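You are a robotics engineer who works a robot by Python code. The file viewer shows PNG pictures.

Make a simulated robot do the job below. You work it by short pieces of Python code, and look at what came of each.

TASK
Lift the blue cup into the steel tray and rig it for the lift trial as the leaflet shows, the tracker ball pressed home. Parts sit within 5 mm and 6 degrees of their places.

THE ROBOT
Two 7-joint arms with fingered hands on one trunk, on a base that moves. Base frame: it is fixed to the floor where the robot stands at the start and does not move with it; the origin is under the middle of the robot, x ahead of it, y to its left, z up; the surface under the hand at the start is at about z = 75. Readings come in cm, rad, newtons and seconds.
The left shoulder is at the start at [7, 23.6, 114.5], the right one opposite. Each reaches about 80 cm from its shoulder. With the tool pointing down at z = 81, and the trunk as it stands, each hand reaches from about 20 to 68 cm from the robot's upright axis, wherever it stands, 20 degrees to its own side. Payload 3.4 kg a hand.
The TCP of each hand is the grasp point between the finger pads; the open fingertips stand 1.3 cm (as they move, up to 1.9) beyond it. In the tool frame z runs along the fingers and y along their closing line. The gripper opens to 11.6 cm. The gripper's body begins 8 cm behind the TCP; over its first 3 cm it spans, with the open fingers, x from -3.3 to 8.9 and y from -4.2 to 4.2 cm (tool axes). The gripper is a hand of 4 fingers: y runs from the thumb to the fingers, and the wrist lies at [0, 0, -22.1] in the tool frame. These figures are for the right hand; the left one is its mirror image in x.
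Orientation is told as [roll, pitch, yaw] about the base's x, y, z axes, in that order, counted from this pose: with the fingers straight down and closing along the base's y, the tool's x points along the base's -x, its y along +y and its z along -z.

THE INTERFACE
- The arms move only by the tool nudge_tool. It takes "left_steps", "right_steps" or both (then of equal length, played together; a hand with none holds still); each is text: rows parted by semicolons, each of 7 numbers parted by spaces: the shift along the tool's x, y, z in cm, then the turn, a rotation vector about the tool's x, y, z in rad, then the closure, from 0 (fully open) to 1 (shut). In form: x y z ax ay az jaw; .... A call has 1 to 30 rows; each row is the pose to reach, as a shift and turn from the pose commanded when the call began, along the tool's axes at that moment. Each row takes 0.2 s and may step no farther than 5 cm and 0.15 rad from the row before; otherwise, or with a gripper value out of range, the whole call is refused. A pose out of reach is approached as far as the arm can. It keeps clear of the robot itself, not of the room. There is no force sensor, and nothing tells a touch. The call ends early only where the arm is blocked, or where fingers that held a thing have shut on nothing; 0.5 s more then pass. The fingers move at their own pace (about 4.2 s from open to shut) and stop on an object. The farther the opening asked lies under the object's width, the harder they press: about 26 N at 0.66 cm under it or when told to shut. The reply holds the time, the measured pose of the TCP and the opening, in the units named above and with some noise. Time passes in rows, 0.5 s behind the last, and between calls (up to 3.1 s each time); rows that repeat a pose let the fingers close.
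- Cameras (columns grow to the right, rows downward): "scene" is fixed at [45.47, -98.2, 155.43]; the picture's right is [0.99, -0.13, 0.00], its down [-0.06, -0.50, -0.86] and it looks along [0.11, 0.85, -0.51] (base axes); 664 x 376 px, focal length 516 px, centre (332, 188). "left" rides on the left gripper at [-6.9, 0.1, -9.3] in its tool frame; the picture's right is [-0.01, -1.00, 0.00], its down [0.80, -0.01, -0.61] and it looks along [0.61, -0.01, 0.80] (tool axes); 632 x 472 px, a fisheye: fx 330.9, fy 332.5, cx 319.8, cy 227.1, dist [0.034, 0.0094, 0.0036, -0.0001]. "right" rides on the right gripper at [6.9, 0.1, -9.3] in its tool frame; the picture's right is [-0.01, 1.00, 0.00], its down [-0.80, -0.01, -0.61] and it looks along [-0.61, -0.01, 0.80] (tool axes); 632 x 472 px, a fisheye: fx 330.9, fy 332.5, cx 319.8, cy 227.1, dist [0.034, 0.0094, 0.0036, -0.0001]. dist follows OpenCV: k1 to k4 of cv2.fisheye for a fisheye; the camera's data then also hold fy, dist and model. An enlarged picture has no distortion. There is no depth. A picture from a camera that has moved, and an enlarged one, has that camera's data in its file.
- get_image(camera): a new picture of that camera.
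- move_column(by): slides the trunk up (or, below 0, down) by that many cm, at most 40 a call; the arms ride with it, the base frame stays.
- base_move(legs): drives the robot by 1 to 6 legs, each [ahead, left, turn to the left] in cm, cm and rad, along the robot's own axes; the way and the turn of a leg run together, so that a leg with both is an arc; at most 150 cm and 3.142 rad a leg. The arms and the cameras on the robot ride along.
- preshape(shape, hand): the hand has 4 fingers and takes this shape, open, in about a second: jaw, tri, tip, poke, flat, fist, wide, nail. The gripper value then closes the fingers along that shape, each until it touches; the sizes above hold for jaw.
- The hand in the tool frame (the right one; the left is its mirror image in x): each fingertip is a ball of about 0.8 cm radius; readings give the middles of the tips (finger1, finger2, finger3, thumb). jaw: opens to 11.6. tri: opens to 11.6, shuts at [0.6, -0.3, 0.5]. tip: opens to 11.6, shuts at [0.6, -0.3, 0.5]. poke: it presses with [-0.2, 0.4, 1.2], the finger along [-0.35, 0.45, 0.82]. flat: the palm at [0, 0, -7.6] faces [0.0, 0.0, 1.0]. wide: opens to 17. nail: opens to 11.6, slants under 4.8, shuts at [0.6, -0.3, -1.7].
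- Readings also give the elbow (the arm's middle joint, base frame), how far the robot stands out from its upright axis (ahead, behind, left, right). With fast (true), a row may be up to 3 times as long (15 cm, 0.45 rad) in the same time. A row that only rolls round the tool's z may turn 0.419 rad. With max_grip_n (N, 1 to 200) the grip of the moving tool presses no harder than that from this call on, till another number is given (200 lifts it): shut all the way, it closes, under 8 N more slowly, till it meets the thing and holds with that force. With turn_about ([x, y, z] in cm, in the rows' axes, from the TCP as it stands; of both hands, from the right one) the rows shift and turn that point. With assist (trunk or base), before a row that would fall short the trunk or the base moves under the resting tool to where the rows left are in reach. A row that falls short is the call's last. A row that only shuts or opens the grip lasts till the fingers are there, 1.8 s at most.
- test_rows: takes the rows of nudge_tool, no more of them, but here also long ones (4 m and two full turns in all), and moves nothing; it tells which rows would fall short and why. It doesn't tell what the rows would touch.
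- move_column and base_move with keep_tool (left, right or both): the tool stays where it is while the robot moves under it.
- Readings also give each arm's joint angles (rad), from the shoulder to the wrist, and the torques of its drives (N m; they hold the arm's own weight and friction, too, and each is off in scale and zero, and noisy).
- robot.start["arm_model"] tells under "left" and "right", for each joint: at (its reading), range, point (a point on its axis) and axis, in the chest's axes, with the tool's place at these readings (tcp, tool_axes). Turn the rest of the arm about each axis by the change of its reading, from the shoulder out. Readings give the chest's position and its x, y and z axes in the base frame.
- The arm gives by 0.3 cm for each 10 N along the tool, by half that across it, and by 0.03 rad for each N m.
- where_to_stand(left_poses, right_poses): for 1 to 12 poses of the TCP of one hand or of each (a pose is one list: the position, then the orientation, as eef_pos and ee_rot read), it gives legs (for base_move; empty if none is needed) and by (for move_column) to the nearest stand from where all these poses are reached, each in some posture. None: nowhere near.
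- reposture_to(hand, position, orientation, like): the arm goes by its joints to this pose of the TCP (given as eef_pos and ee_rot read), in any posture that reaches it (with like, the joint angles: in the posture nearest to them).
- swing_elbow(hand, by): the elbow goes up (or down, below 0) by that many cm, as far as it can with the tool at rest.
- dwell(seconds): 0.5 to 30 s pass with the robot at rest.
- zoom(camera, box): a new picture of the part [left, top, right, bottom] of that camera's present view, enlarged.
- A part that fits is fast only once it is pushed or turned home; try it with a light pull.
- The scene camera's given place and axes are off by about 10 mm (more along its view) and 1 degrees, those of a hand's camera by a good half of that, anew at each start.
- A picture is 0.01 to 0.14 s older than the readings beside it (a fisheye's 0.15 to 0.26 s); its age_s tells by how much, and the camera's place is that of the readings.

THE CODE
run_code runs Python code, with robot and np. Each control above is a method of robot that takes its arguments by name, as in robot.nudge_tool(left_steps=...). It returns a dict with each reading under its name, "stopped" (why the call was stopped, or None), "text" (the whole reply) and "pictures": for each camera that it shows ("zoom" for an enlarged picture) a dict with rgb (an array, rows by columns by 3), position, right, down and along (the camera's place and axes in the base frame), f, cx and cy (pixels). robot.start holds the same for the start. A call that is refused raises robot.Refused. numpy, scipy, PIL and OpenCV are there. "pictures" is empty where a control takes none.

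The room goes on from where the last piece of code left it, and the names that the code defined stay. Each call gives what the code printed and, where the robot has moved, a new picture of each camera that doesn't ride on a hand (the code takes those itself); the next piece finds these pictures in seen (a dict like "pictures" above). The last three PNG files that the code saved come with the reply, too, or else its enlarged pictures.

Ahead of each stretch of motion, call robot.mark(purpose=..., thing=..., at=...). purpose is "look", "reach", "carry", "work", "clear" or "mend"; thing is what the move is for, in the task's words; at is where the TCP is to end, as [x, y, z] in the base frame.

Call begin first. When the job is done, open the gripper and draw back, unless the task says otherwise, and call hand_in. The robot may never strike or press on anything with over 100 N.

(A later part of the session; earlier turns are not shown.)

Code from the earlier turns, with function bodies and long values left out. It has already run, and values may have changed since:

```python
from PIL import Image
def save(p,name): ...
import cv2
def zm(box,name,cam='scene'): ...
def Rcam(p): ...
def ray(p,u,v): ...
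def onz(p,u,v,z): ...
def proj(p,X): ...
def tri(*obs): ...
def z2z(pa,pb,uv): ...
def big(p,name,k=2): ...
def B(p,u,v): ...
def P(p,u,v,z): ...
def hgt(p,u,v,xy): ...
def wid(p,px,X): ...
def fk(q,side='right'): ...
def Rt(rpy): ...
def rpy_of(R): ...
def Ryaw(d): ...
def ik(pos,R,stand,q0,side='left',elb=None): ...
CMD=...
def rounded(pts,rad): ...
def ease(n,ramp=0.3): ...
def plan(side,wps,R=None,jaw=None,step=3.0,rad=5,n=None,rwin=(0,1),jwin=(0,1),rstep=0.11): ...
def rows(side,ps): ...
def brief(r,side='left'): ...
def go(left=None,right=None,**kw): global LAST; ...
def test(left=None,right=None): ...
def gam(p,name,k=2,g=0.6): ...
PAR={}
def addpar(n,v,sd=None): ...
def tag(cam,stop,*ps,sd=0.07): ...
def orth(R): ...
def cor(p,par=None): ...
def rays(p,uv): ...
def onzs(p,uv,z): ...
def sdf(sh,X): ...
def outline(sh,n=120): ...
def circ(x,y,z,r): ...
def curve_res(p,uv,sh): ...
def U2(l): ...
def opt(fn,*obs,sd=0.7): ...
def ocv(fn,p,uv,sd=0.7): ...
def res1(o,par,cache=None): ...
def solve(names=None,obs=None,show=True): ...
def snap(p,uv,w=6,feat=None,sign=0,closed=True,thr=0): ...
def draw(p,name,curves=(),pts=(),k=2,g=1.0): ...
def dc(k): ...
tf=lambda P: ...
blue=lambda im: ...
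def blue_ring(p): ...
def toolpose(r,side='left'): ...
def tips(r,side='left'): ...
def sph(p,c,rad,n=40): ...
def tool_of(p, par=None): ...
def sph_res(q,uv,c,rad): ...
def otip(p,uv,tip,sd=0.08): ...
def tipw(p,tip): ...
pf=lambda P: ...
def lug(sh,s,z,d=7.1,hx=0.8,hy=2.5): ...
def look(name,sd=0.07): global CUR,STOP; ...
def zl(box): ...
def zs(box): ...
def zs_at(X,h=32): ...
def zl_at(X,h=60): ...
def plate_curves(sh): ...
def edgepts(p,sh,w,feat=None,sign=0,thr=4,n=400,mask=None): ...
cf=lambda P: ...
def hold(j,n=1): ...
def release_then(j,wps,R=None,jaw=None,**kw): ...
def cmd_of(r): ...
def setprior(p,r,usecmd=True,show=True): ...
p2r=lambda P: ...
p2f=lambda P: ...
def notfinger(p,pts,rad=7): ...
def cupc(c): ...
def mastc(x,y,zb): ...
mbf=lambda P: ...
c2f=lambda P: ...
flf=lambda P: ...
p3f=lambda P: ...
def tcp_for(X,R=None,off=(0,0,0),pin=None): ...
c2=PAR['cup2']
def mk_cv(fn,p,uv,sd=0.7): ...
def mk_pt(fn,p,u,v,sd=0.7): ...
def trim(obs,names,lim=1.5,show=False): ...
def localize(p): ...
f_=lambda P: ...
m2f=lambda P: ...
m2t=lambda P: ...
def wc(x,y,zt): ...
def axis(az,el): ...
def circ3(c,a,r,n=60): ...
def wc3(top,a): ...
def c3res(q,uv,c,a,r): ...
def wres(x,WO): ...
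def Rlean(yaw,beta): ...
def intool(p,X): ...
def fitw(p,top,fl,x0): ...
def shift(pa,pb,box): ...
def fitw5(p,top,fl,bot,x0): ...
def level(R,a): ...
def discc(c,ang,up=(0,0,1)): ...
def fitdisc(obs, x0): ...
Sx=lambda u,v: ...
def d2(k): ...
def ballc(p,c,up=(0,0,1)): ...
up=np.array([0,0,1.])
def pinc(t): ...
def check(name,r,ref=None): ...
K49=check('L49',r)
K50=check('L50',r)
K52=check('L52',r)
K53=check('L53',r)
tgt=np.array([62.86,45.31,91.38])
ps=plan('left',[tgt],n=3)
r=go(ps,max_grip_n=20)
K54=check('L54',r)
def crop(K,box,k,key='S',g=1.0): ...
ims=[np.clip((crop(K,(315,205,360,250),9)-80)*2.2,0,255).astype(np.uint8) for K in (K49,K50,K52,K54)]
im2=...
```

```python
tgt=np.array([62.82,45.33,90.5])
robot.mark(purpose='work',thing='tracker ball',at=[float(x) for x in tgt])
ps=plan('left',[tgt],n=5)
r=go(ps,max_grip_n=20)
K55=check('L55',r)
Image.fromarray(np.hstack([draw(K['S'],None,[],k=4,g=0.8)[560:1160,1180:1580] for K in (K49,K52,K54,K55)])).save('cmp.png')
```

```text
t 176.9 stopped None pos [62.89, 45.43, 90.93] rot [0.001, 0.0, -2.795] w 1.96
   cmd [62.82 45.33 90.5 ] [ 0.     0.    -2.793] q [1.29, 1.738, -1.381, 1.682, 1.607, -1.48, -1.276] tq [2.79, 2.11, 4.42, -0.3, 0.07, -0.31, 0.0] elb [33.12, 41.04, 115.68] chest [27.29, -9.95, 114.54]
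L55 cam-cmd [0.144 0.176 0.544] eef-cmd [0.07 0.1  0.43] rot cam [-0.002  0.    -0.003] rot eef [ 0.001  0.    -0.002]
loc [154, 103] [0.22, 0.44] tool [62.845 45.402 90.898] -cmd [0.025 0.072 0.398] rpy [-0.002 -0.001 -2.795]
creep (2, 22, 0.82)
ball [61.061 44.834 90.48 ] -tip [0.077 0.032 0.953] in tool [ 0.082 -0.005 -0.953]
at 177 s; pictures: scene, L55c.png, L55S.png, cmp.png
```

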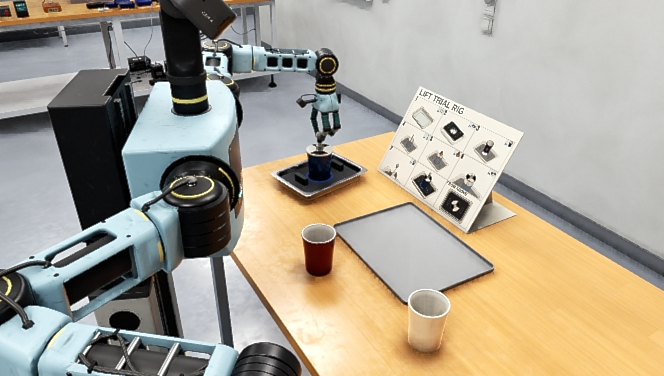

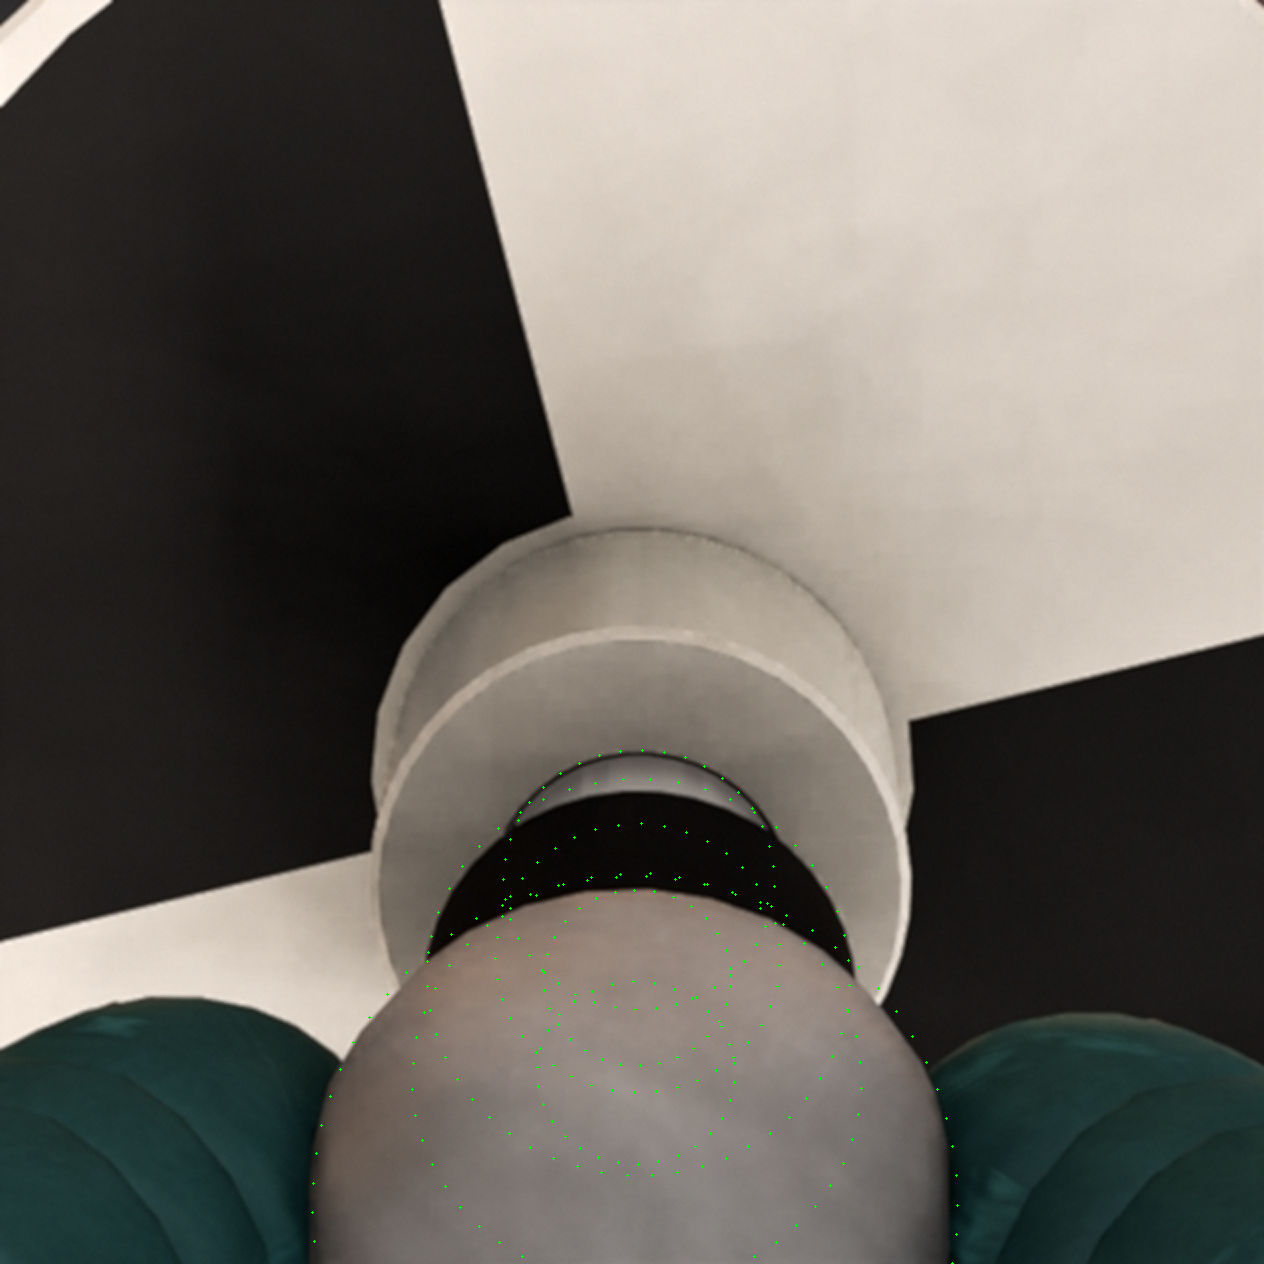

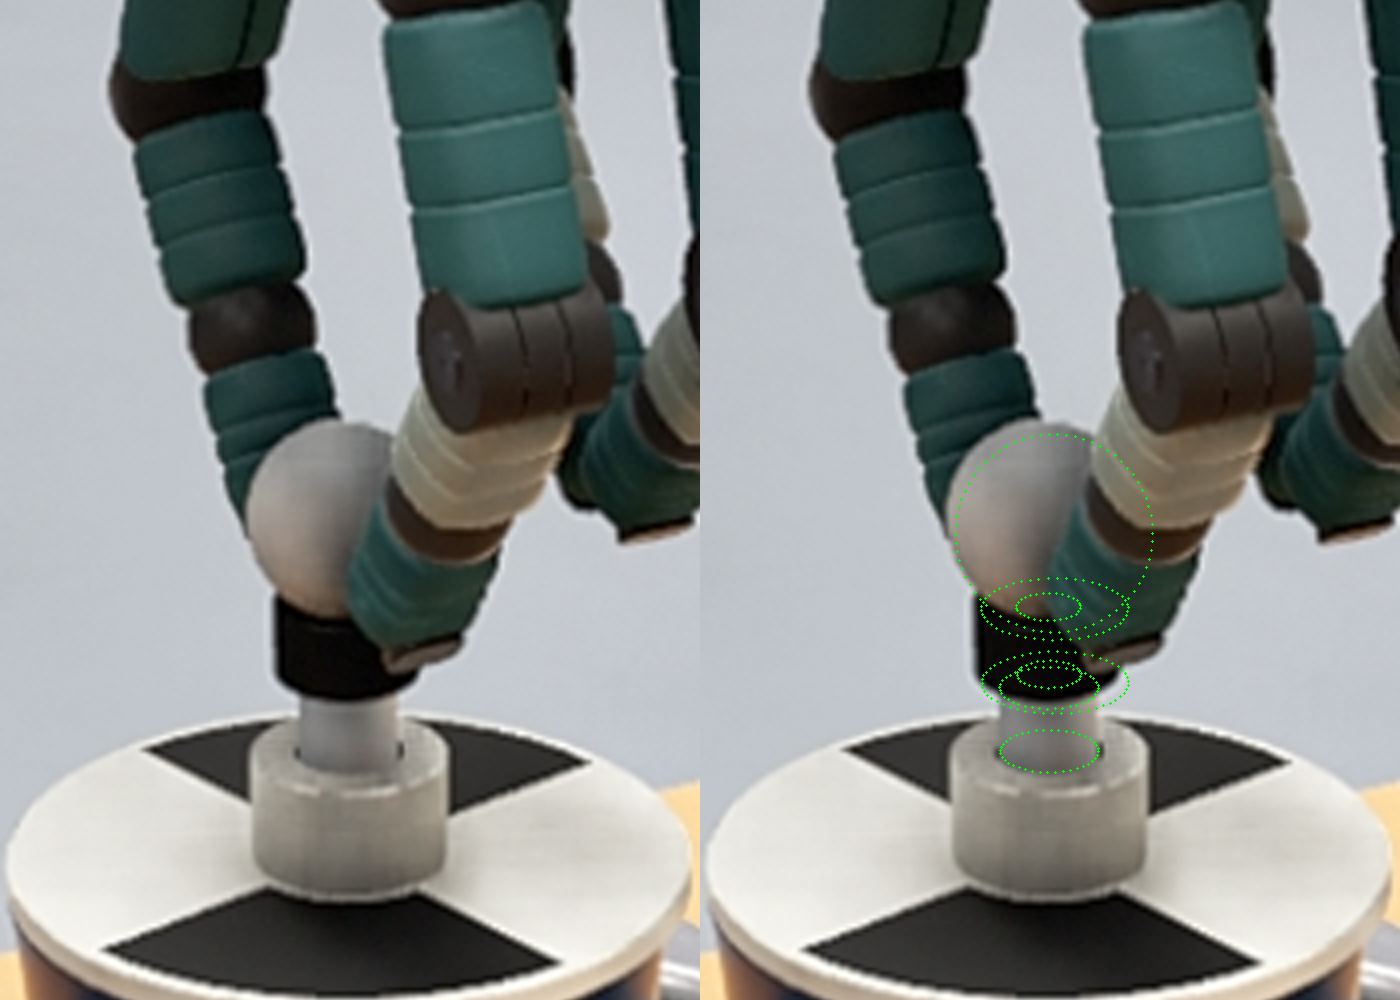

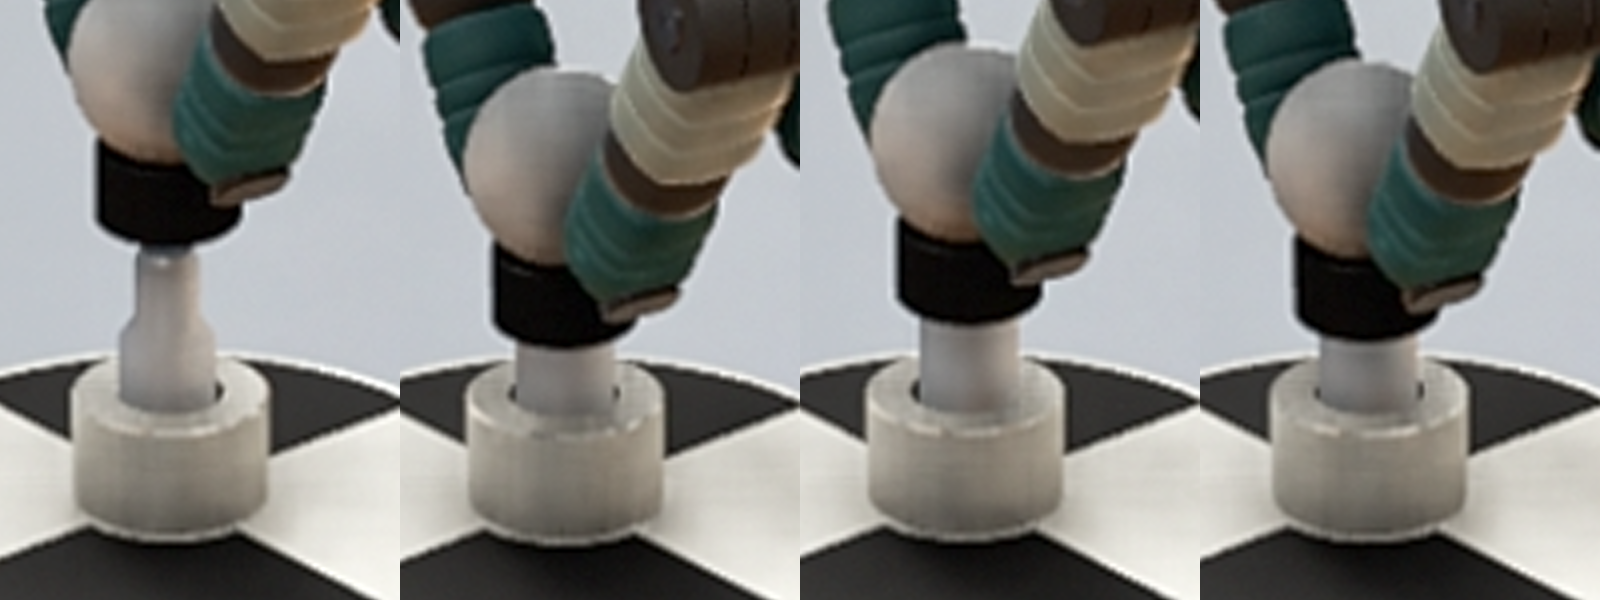

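```python
p0=CMD['left'][0].copy()
end=p0+[-2.0,-1.0,13.0]
robot.mark(purpose='clear',thing='tracker ball',at=[float(x) for x in end])
ps=release_then(0.62,[p0+[0,0,6.0],end],jaw=0.0,n=13)
ps=[ps[0]]+ps
tr=robot.test_rows(left_steps=rows('left',ps)); print(tr['text'])
if 'every row is in reach' in tr['text']:
    r=go(ps,max_grip_n=20)
    L56=look('L56'); setprior(L56,r)
    L56_w=zl([150,0,490,260]); t56,R56=localize(L56_w)
    S56=zs_at([*c2[:2],90],30)
    draw(L56,'L56.png',g=0.8)
    draw(L56_w,'L56w.png',[p3f(PAR),PAR['tray']] if False else [],g=0.8)
    Image.fromarray(np.hstack([draw(S,None,[],k=4,g=0.8)[560:1160,1180:1580] for S in (K49['S'],K52['S'],K55['S'],S56)])).save('cmp.png')
```

```text
every row is in reach
left fingertips at the last pose, as now bent (base frame): [[59.6, 42.2, 103.2], [62.8, 44.6, 103.6], [62.4, 45.5, 103.6], [58.6, 45.4, 103.3]]
t 181.1 stopped None pos [60.7, 44.4, 103.5] rot [0.001, 0.002, -2.795] w 11.55
   cmd [ 60.82  44.33 103.5 ] [ 0.     0.    -2.793] q [1.403, 1.765, -1.093, 1.721, 1.653, -1.874, -1.244] tq [6.0, 1.73, 6.49, -0.9, -0.05, -0.16, 0.03] elb [31.78, 40.76, 116.3] chest [27.31, -9.99, 114.59]
L56 cam-cmd [-0.133  0.13  -0.093] eef-cmd [-0.12  0.07  0.  ] rot cam [ 0.002  0.003 -0.003] rot eef [ 0.001  0.002 -0.002]
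loc [200, 128] [0.22, 0.45] tool [ 60.74   44.458 103.419] -cmd [-0.08   0.128 -0.081] rpy [ 0.001  0.003 -2.796]
at 181 s; pictures: scene, L56.png, L56w.png, cmp.png
```

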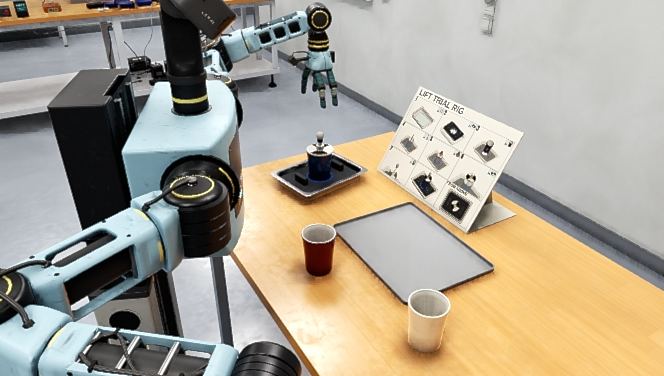

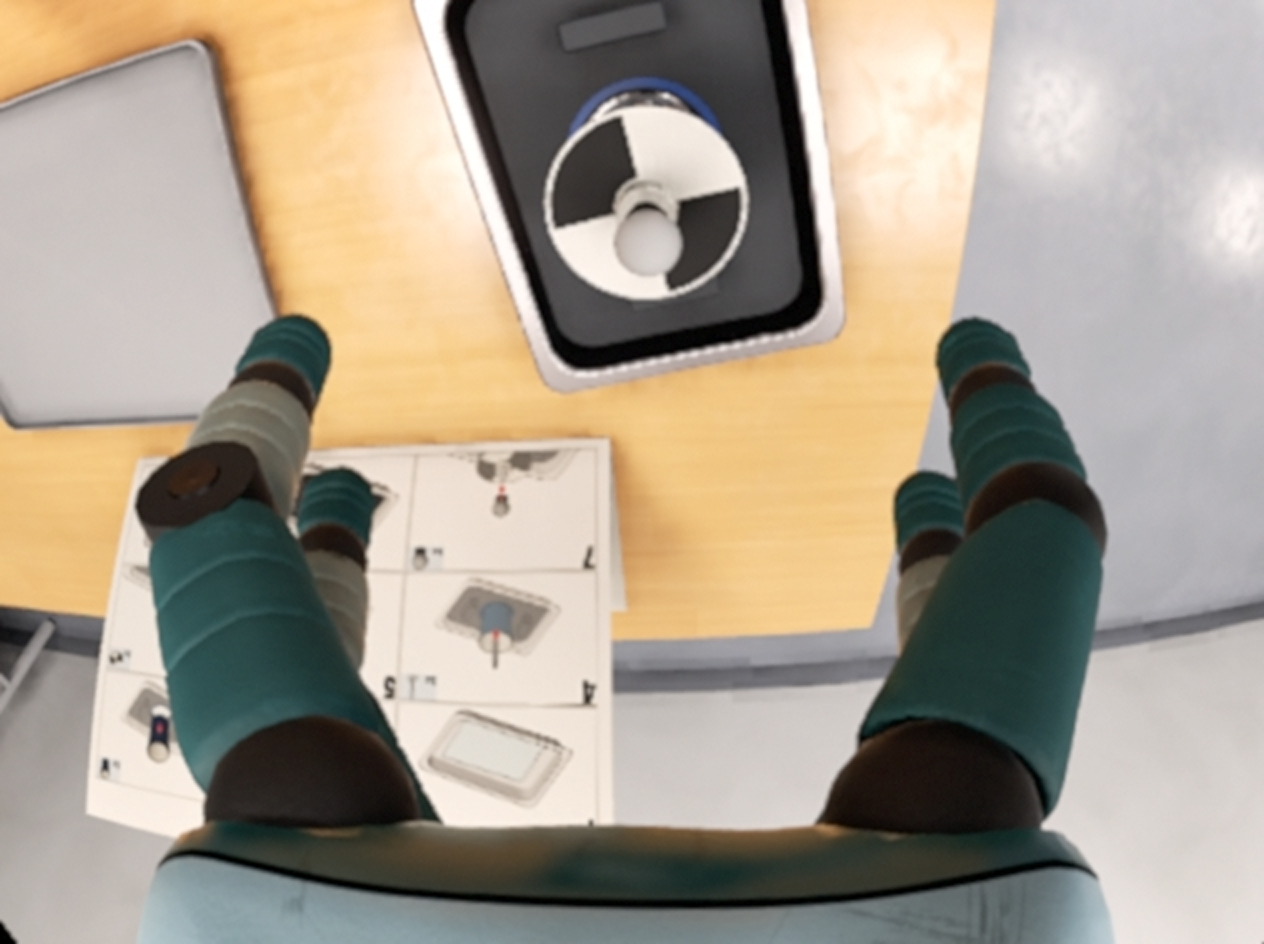

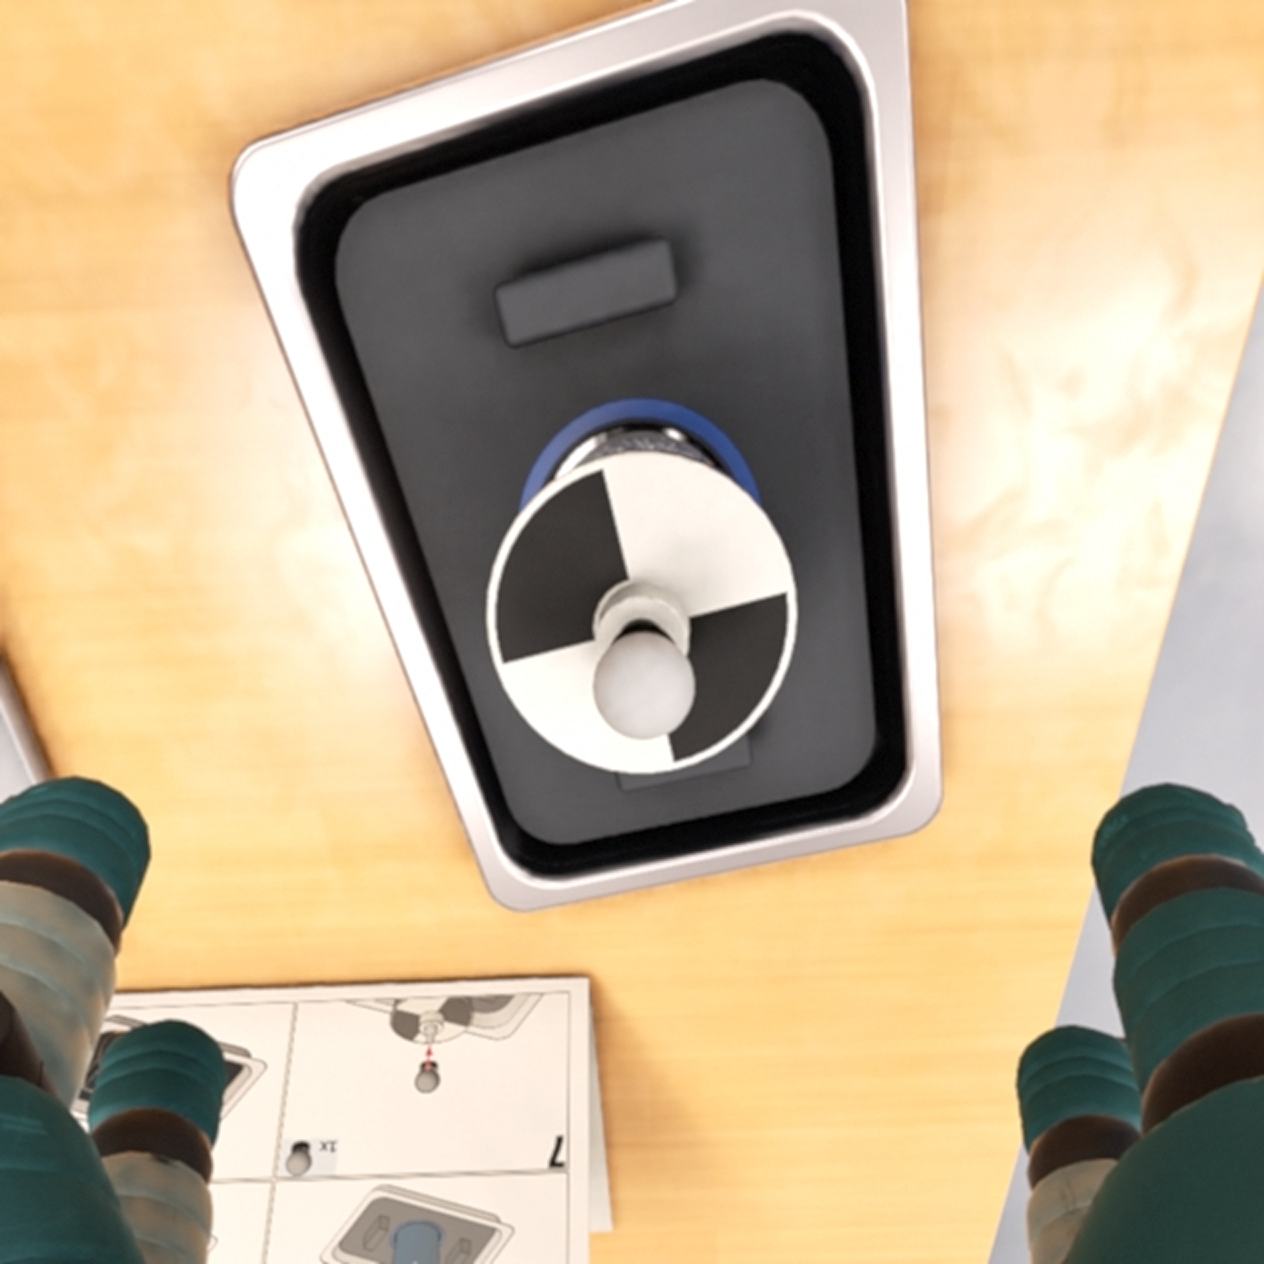

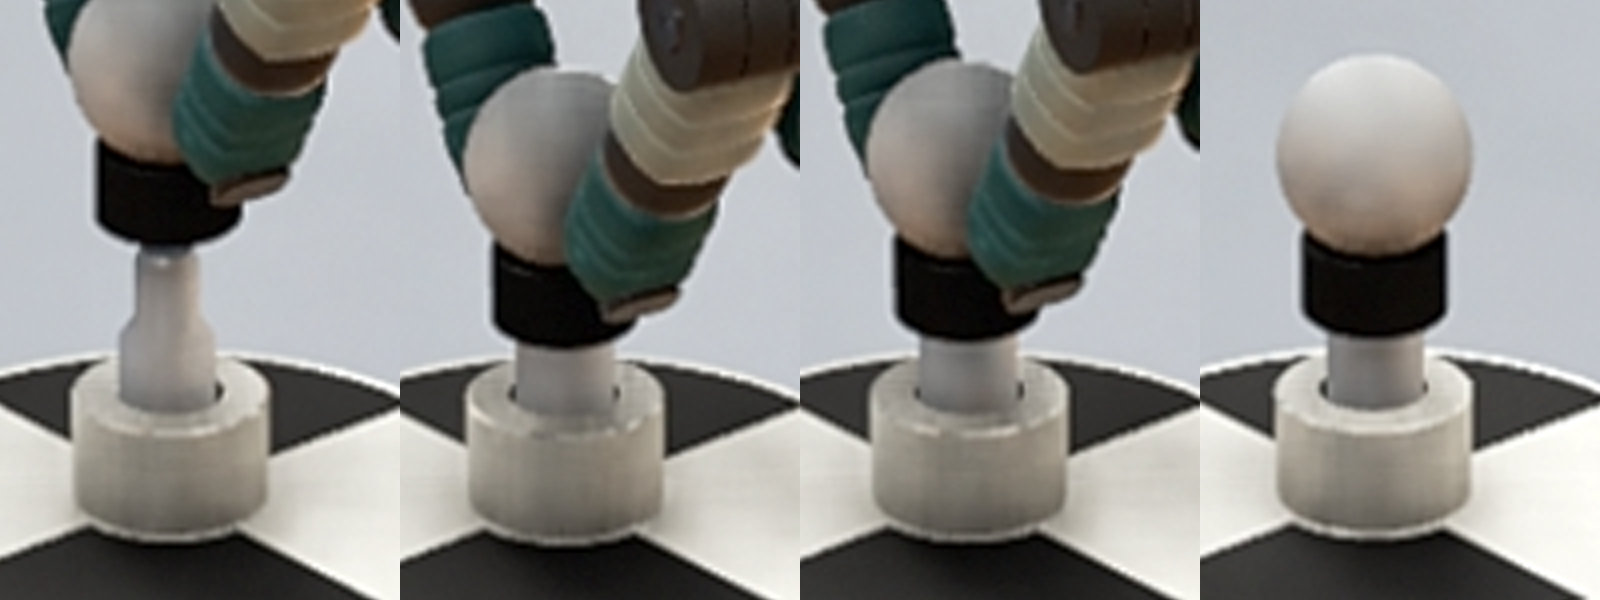

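```python
L56_d=zl_at([61.0,44.9,86.2],62)
draw(L56_d,'L56d.png',[],g=1.3)
draw(S56,'S56.png',[],k=2,g=0.9)
Sleaf=zs([378,82,528,236]); draw(Sleaf,'leaf.png',k=2)
print(PAR.keys()); print(c2)
```

```text
dict_keys(['m_scene', 'm_right', 'm_left', 's_L1', 's_L2', 's_L3', 'w1', 'w2', 'wz', 'disc', 'mast', 'ball', 'lf1', 'lf2', 'lf3', 'tray', 'plate', 'ringr', 's_L4', 's_L5', 's_L6', 's_L7', 's_L8', 'cup', 's_L9', 's_L10', 'plate2', 'bev', 's_L11', 's_L12', 's_L13', 's_L14', 's_L15', 'mr', 'cup2', 'cfl', 'plate3', 's_L16', 's_L17', 's_L18', 's_L19', 's_L20', 'mast2', 's_L21', 's_L22', 's_L23', 's_L24', 's_L25', 's_L26', 's_L27', 's_L28', 's_L29', 's_L30', 's_L31', 's_L32', 's_L33', 's_L34', 's_L35', 's_L36', 's_L37', 's_L38', 's_L39', 's_L40', 's_L41', 's_L42', 'disc2', 'tip', 's_L43', 's_L44', 's_L45', 's_L46', 's_L47', 's_L48', 's_L49', 's_L50', 's_L51', 's_L52', 's_L53', 's_L54', 's_L55', 's_L56'])
[60.915 45.    85.904]
at 181 s; pictures: L56d.png, S56.png, leaf.png
```

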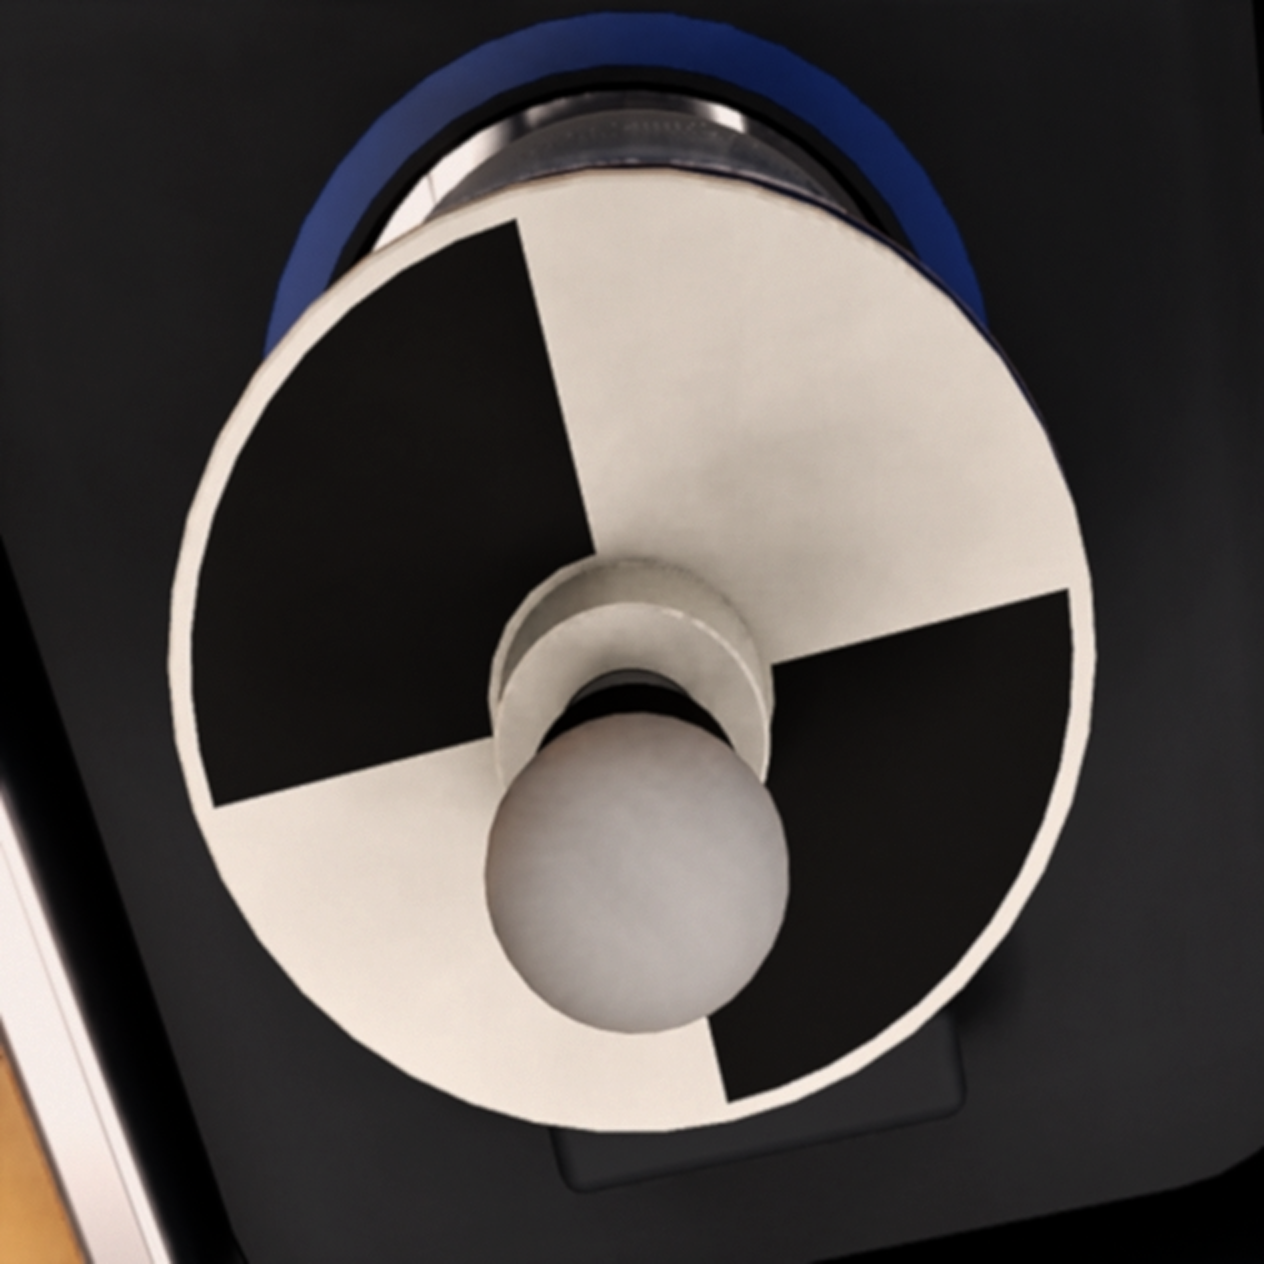

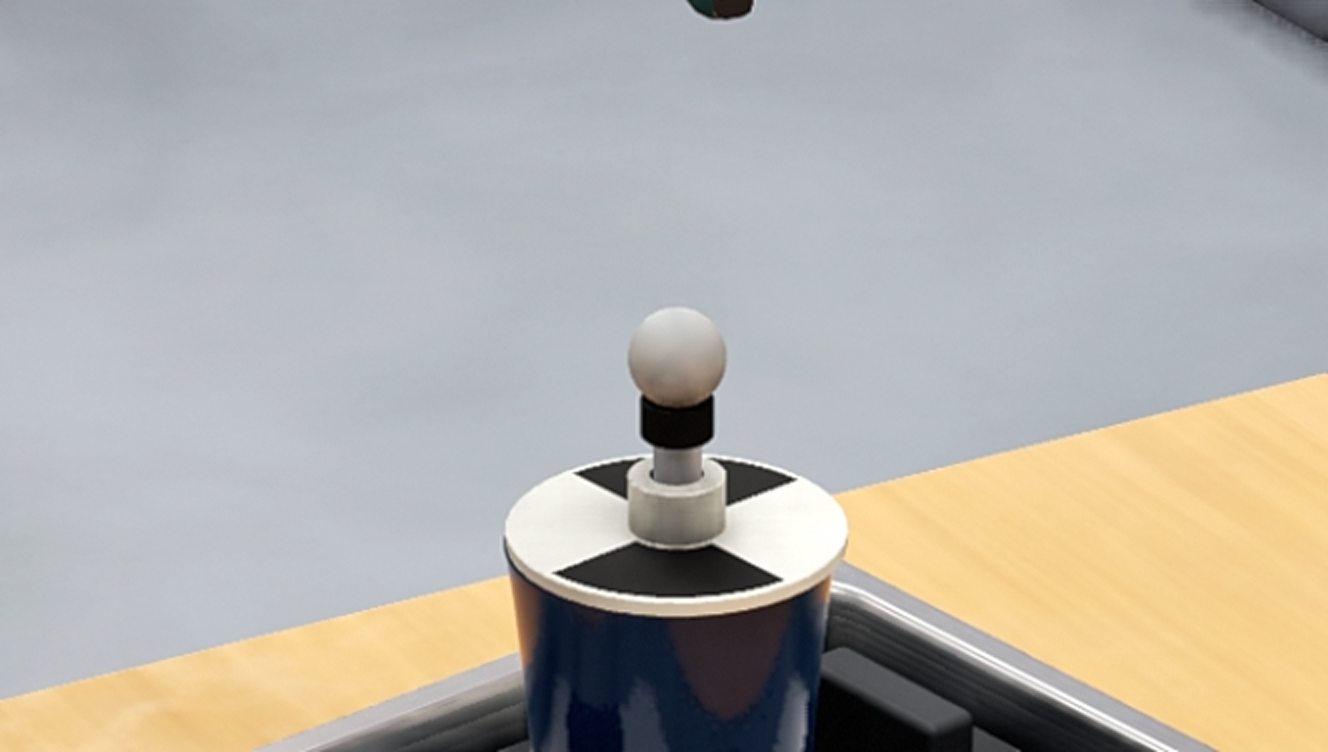

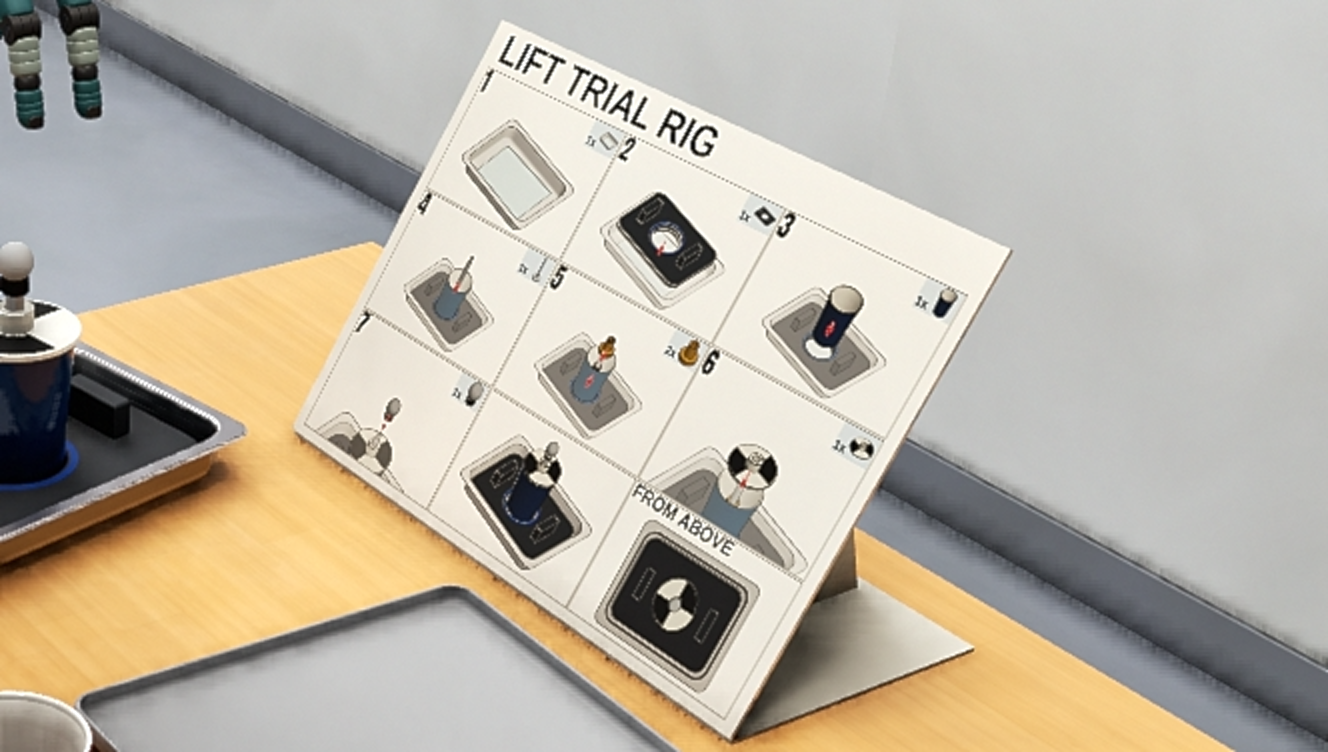

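```python
q=cor(L56_d); u2=lambda u,v:((u+.5)/2-.5,(v+.5)/2-.5)
C=np.array([onz(q,*u2(*p),86.23) for p in [(727,1103),(1069,588),(517,218),(213,808)]])
cen=C.mean(0); a1=np.arctan2(*(C[0]-C[2])[1::-1]); a2=np.arctan2(*(C[1]-C[3])[1::-1])-np.pi/2
T=np.array([60.97,45.06])
print('disc',cen,'radii',np.linalg.norm(C-cen,axis=1),'off mm',10*np.linalg.norm(cen[:2]-T),'angle off deg',np.degrees([a1-0.583,a2-0.583]))
X,res=tri((q,*u2(637,872)),(cor(S56),*u2(677.5,356.5)))
print('ball',X,res,'off mm',10*np.linalg.norm(X[:2]-T),'socket bottom',X[2]-2.0,'gap to hub',X[2]-2-87.6)
print('plate',PAR['plate3'])
Sall=zs([262,120,378,205]); 
draw(Sall,'Sall.png',[circ3(np.array(c2),up,4.2,80),p3f(PAR)],k=2,g=0.8);
```

```text
disc [61.072 44.922 86.23 ] radii [3.996 4.005 3.999 4.01 ] off mm 1.7168627946011337 angle off deg [0.69  0.723]
ball [61.089 44.961 90.678] [0.01, 0.01] off mm 1.5527152279684586 socket bottom 88.6779645225818 gap to hub 1.0779645225818086
plate [60.877 44.815  0.574]
Traceback (most recent call last):
  File "code95", line 10, in <module>
    draw(Sall,'Sall.png',[circ3(np.array(c2),up,4.2,80),p3f(PAR)],k=2,g=0.8);
    ~~~~^^^^^^^^^^^^^^^^^^^^^^^^^^^^^^^^^^^^^^^^^^^^^^^^^^^^^^^^^^^^^^^^^^^^
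  File "code19", line 85, in draw
    for u,v in (proj(q,C)+.5)*k-.5: cv2.circle(im,(int(round(u)),int(round(v))),1,(0,255,0),-1)
                ~~~~^^^^^
  File "code5", line 14, in proj
    X=np.atleast_2d(np.array(X,float)); c=(X-np.array(p['position']))@np.linalg.inv(Rcam(p)).T
                                           ~^~~~~~~~~~~~~~~~~~~~~~~~
ValueError: operands could not be broadcast together with shapes (1,7) (3,)
at 181 s; pictures: 387_zoom.png
```

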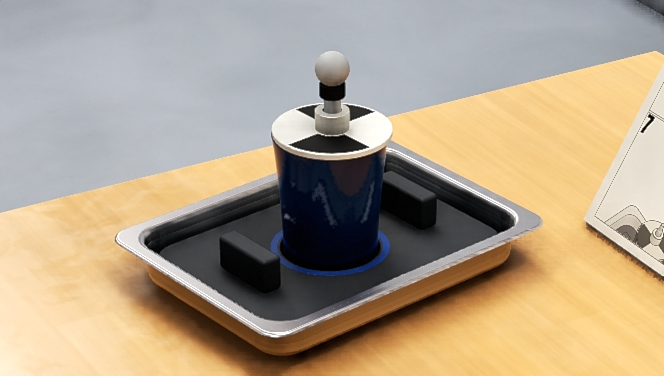

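```python
print(PAR['lf1'],PAR['lf2'],PAR['lf3'])
A,Bp,Cp=[np.array(PAR[k][:3]) for k in ('lf1','lf2','lf3')]
nrm=np.cross(Bp-A,Cp-A); nrm/=np.linalg.norm(nrm)
if nrm[2]<0: nrm=-nrm
o,d=ray(cor(Sleaf),*u2(541,470)); X8=o+d*((A-o)@nrm)/(d@nrm); print(X8)
ex=np.cross([0,0,1],nrm); ex/=np.linalg.norm(ex); ey=np.cross(nrm,ex)
cands=[]
for k,v in list(globals().items()):
    if isinstance(v,dict) and 'rgb' in v and 'position' in v:
        try:
            qq=cor(v) if 'cam' in v else v
            if (X8-np.array(qq['position']))@np.array(qq['along'])<=0: continue
            uv=proj(qq,[X8,X8+ex,X8+ey]); h,w=np.asarray(v['rgb']).shape[:2]
            if 10<uv[0,0]<w-10 and 10<uv[0,1]<h-10:
                a,b=uv[1]-uv[0],uv[2]-uv[0]; cands.append((float(np.sqrt(abs(a[0]*b[1]-a[1]*b[0]))),k))
        except Exception as e: pass
cands.sort(reverse=True); print(cands[:20])
def rect(v,h=3.5,n=500):
    qq=cor(v) if 'cam' in v else v; s=np.linspace(-h,h,n); G=X8+s[None,:,None]*ex-s[:,None,None]*ey
    uv=proj(qq,G.reshape(-1,3)).reshape(n,n,2).astype(np.float32); return cv2.remap(np.asarray(v['rgb']),uv[...,0],uv[...,1],cv2.INTER_CUBIC)
Z8=zs_at(X8,18)
ims=[rect(globals()[k]) for _,k in cands[:5]]+[rect(Z8)]
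Image.fromarray(np.vstack([np.hstack(ims[:3]),np.hstack(ims[3:])])).save('cmp.png')
```

```text
[91.422 23.915 76.035] [86.237 36.394 76.005] [80.42  49.375 75.369]
[91.732 31.662 81.069]
[(37.072596770027225, 'Sl'), (34.72667479772113, 'L3_mast'), (19.539655020174, 'L2_leaf'), (19.446339626579718, 'L44'), (19.341779338823226, 'L45'), (19.262860531833287, 'L46'), (17.938445639672224, 'S_mast'), (17.78166601467693, 'L47'), (17.37781552694319, 'S17'), (17.37781552694319, 'S16'), (17.342173021229147, 'L43'), (14.633648519590828, 'S15'), (13.346014422719787, 'L17'), (13.14966058656723, 'L16'), (12.244760350282505, 'L38'), (11.90506922498023, 'L39'), (11.743868878455071, 'L37'), (11.094603950162165, 'L15'), (10.592415929673326, 'S_hand'), (10.476323658269123, 'L56_w')]
at 181 s; pictures: cmp.png
```

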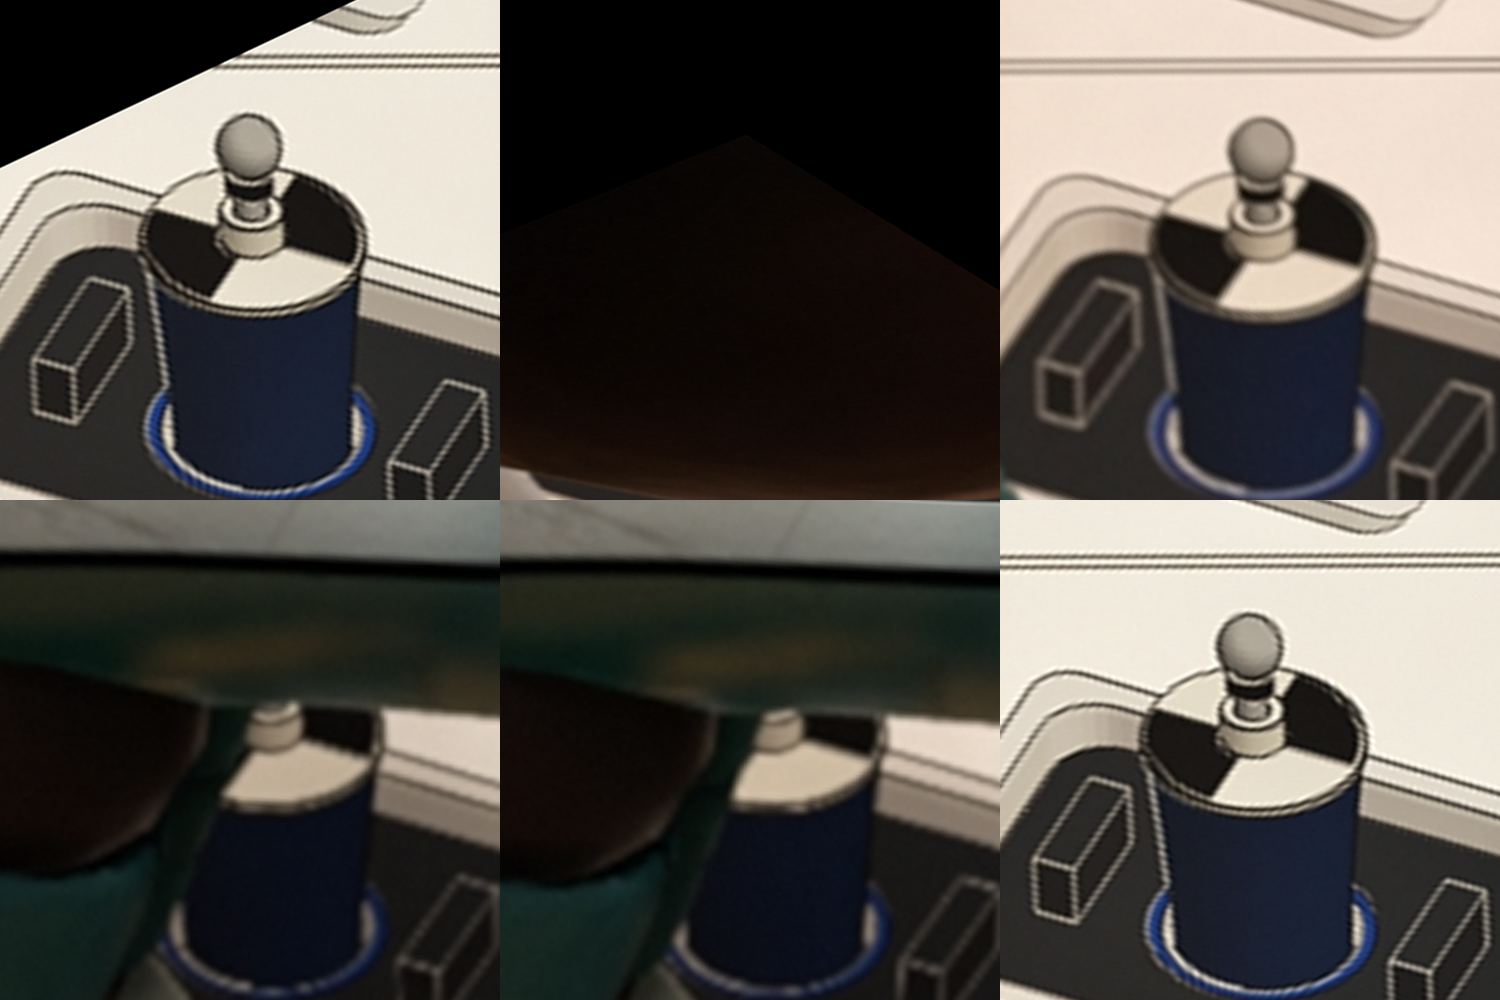

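```python
Z8b=zs_at(X8-2.0*ey,24)
def rect2(v,x0,x1,y0,y1,k):
    qq=cor(v) if 'cam' in v else v; sx=np.arange(x0,x1,1/k); sy=np.arange(y0,y1,1/k); G=X8+sx[None,:,None]*ex-sy[:,None,None]*ey
    uv=proj(qq,G.reshape(-1,3)).reshape(len(sy),len(sx),2).astype(np.float32); return cv2.remap(np.asarray(v['rgb']),uv[...,0],uv[...,1],cv2.INTER_CUBIC)
R8=rect2(Z8b,-6.5,6.5,-2.5,7.5,110); Image.fromarray(R8).save('R8.png')
R8z=rect2(Z8,-2,2,-2.2,1.3,300); Image.fromarray(R8z).save('R8z.png')
print(PAR['tray'],p3f(PAR),PAR['ringr'],PAR['disc'],PAR['ball'],PAR['mast2'])
```

```text
[60.967 45.059 78.082  0.583 12.781  9.489  1.512] (np.float64(60.87718061720967), np.float64(44.81461766919605), np.float64(76.87164682118545), np.float64(0.5742697336989255), np.float64(10.777548733188445), np.float64(7.506706001050846), np.float64(2.282541145355704)) [4.268] [75.122 17.072 76.374  0.694  3.982 77.742] [83.193 24.053 77.334] [60.953 44.826 76.436]
at 181 s; pictures: R8.png, R8z.png
```

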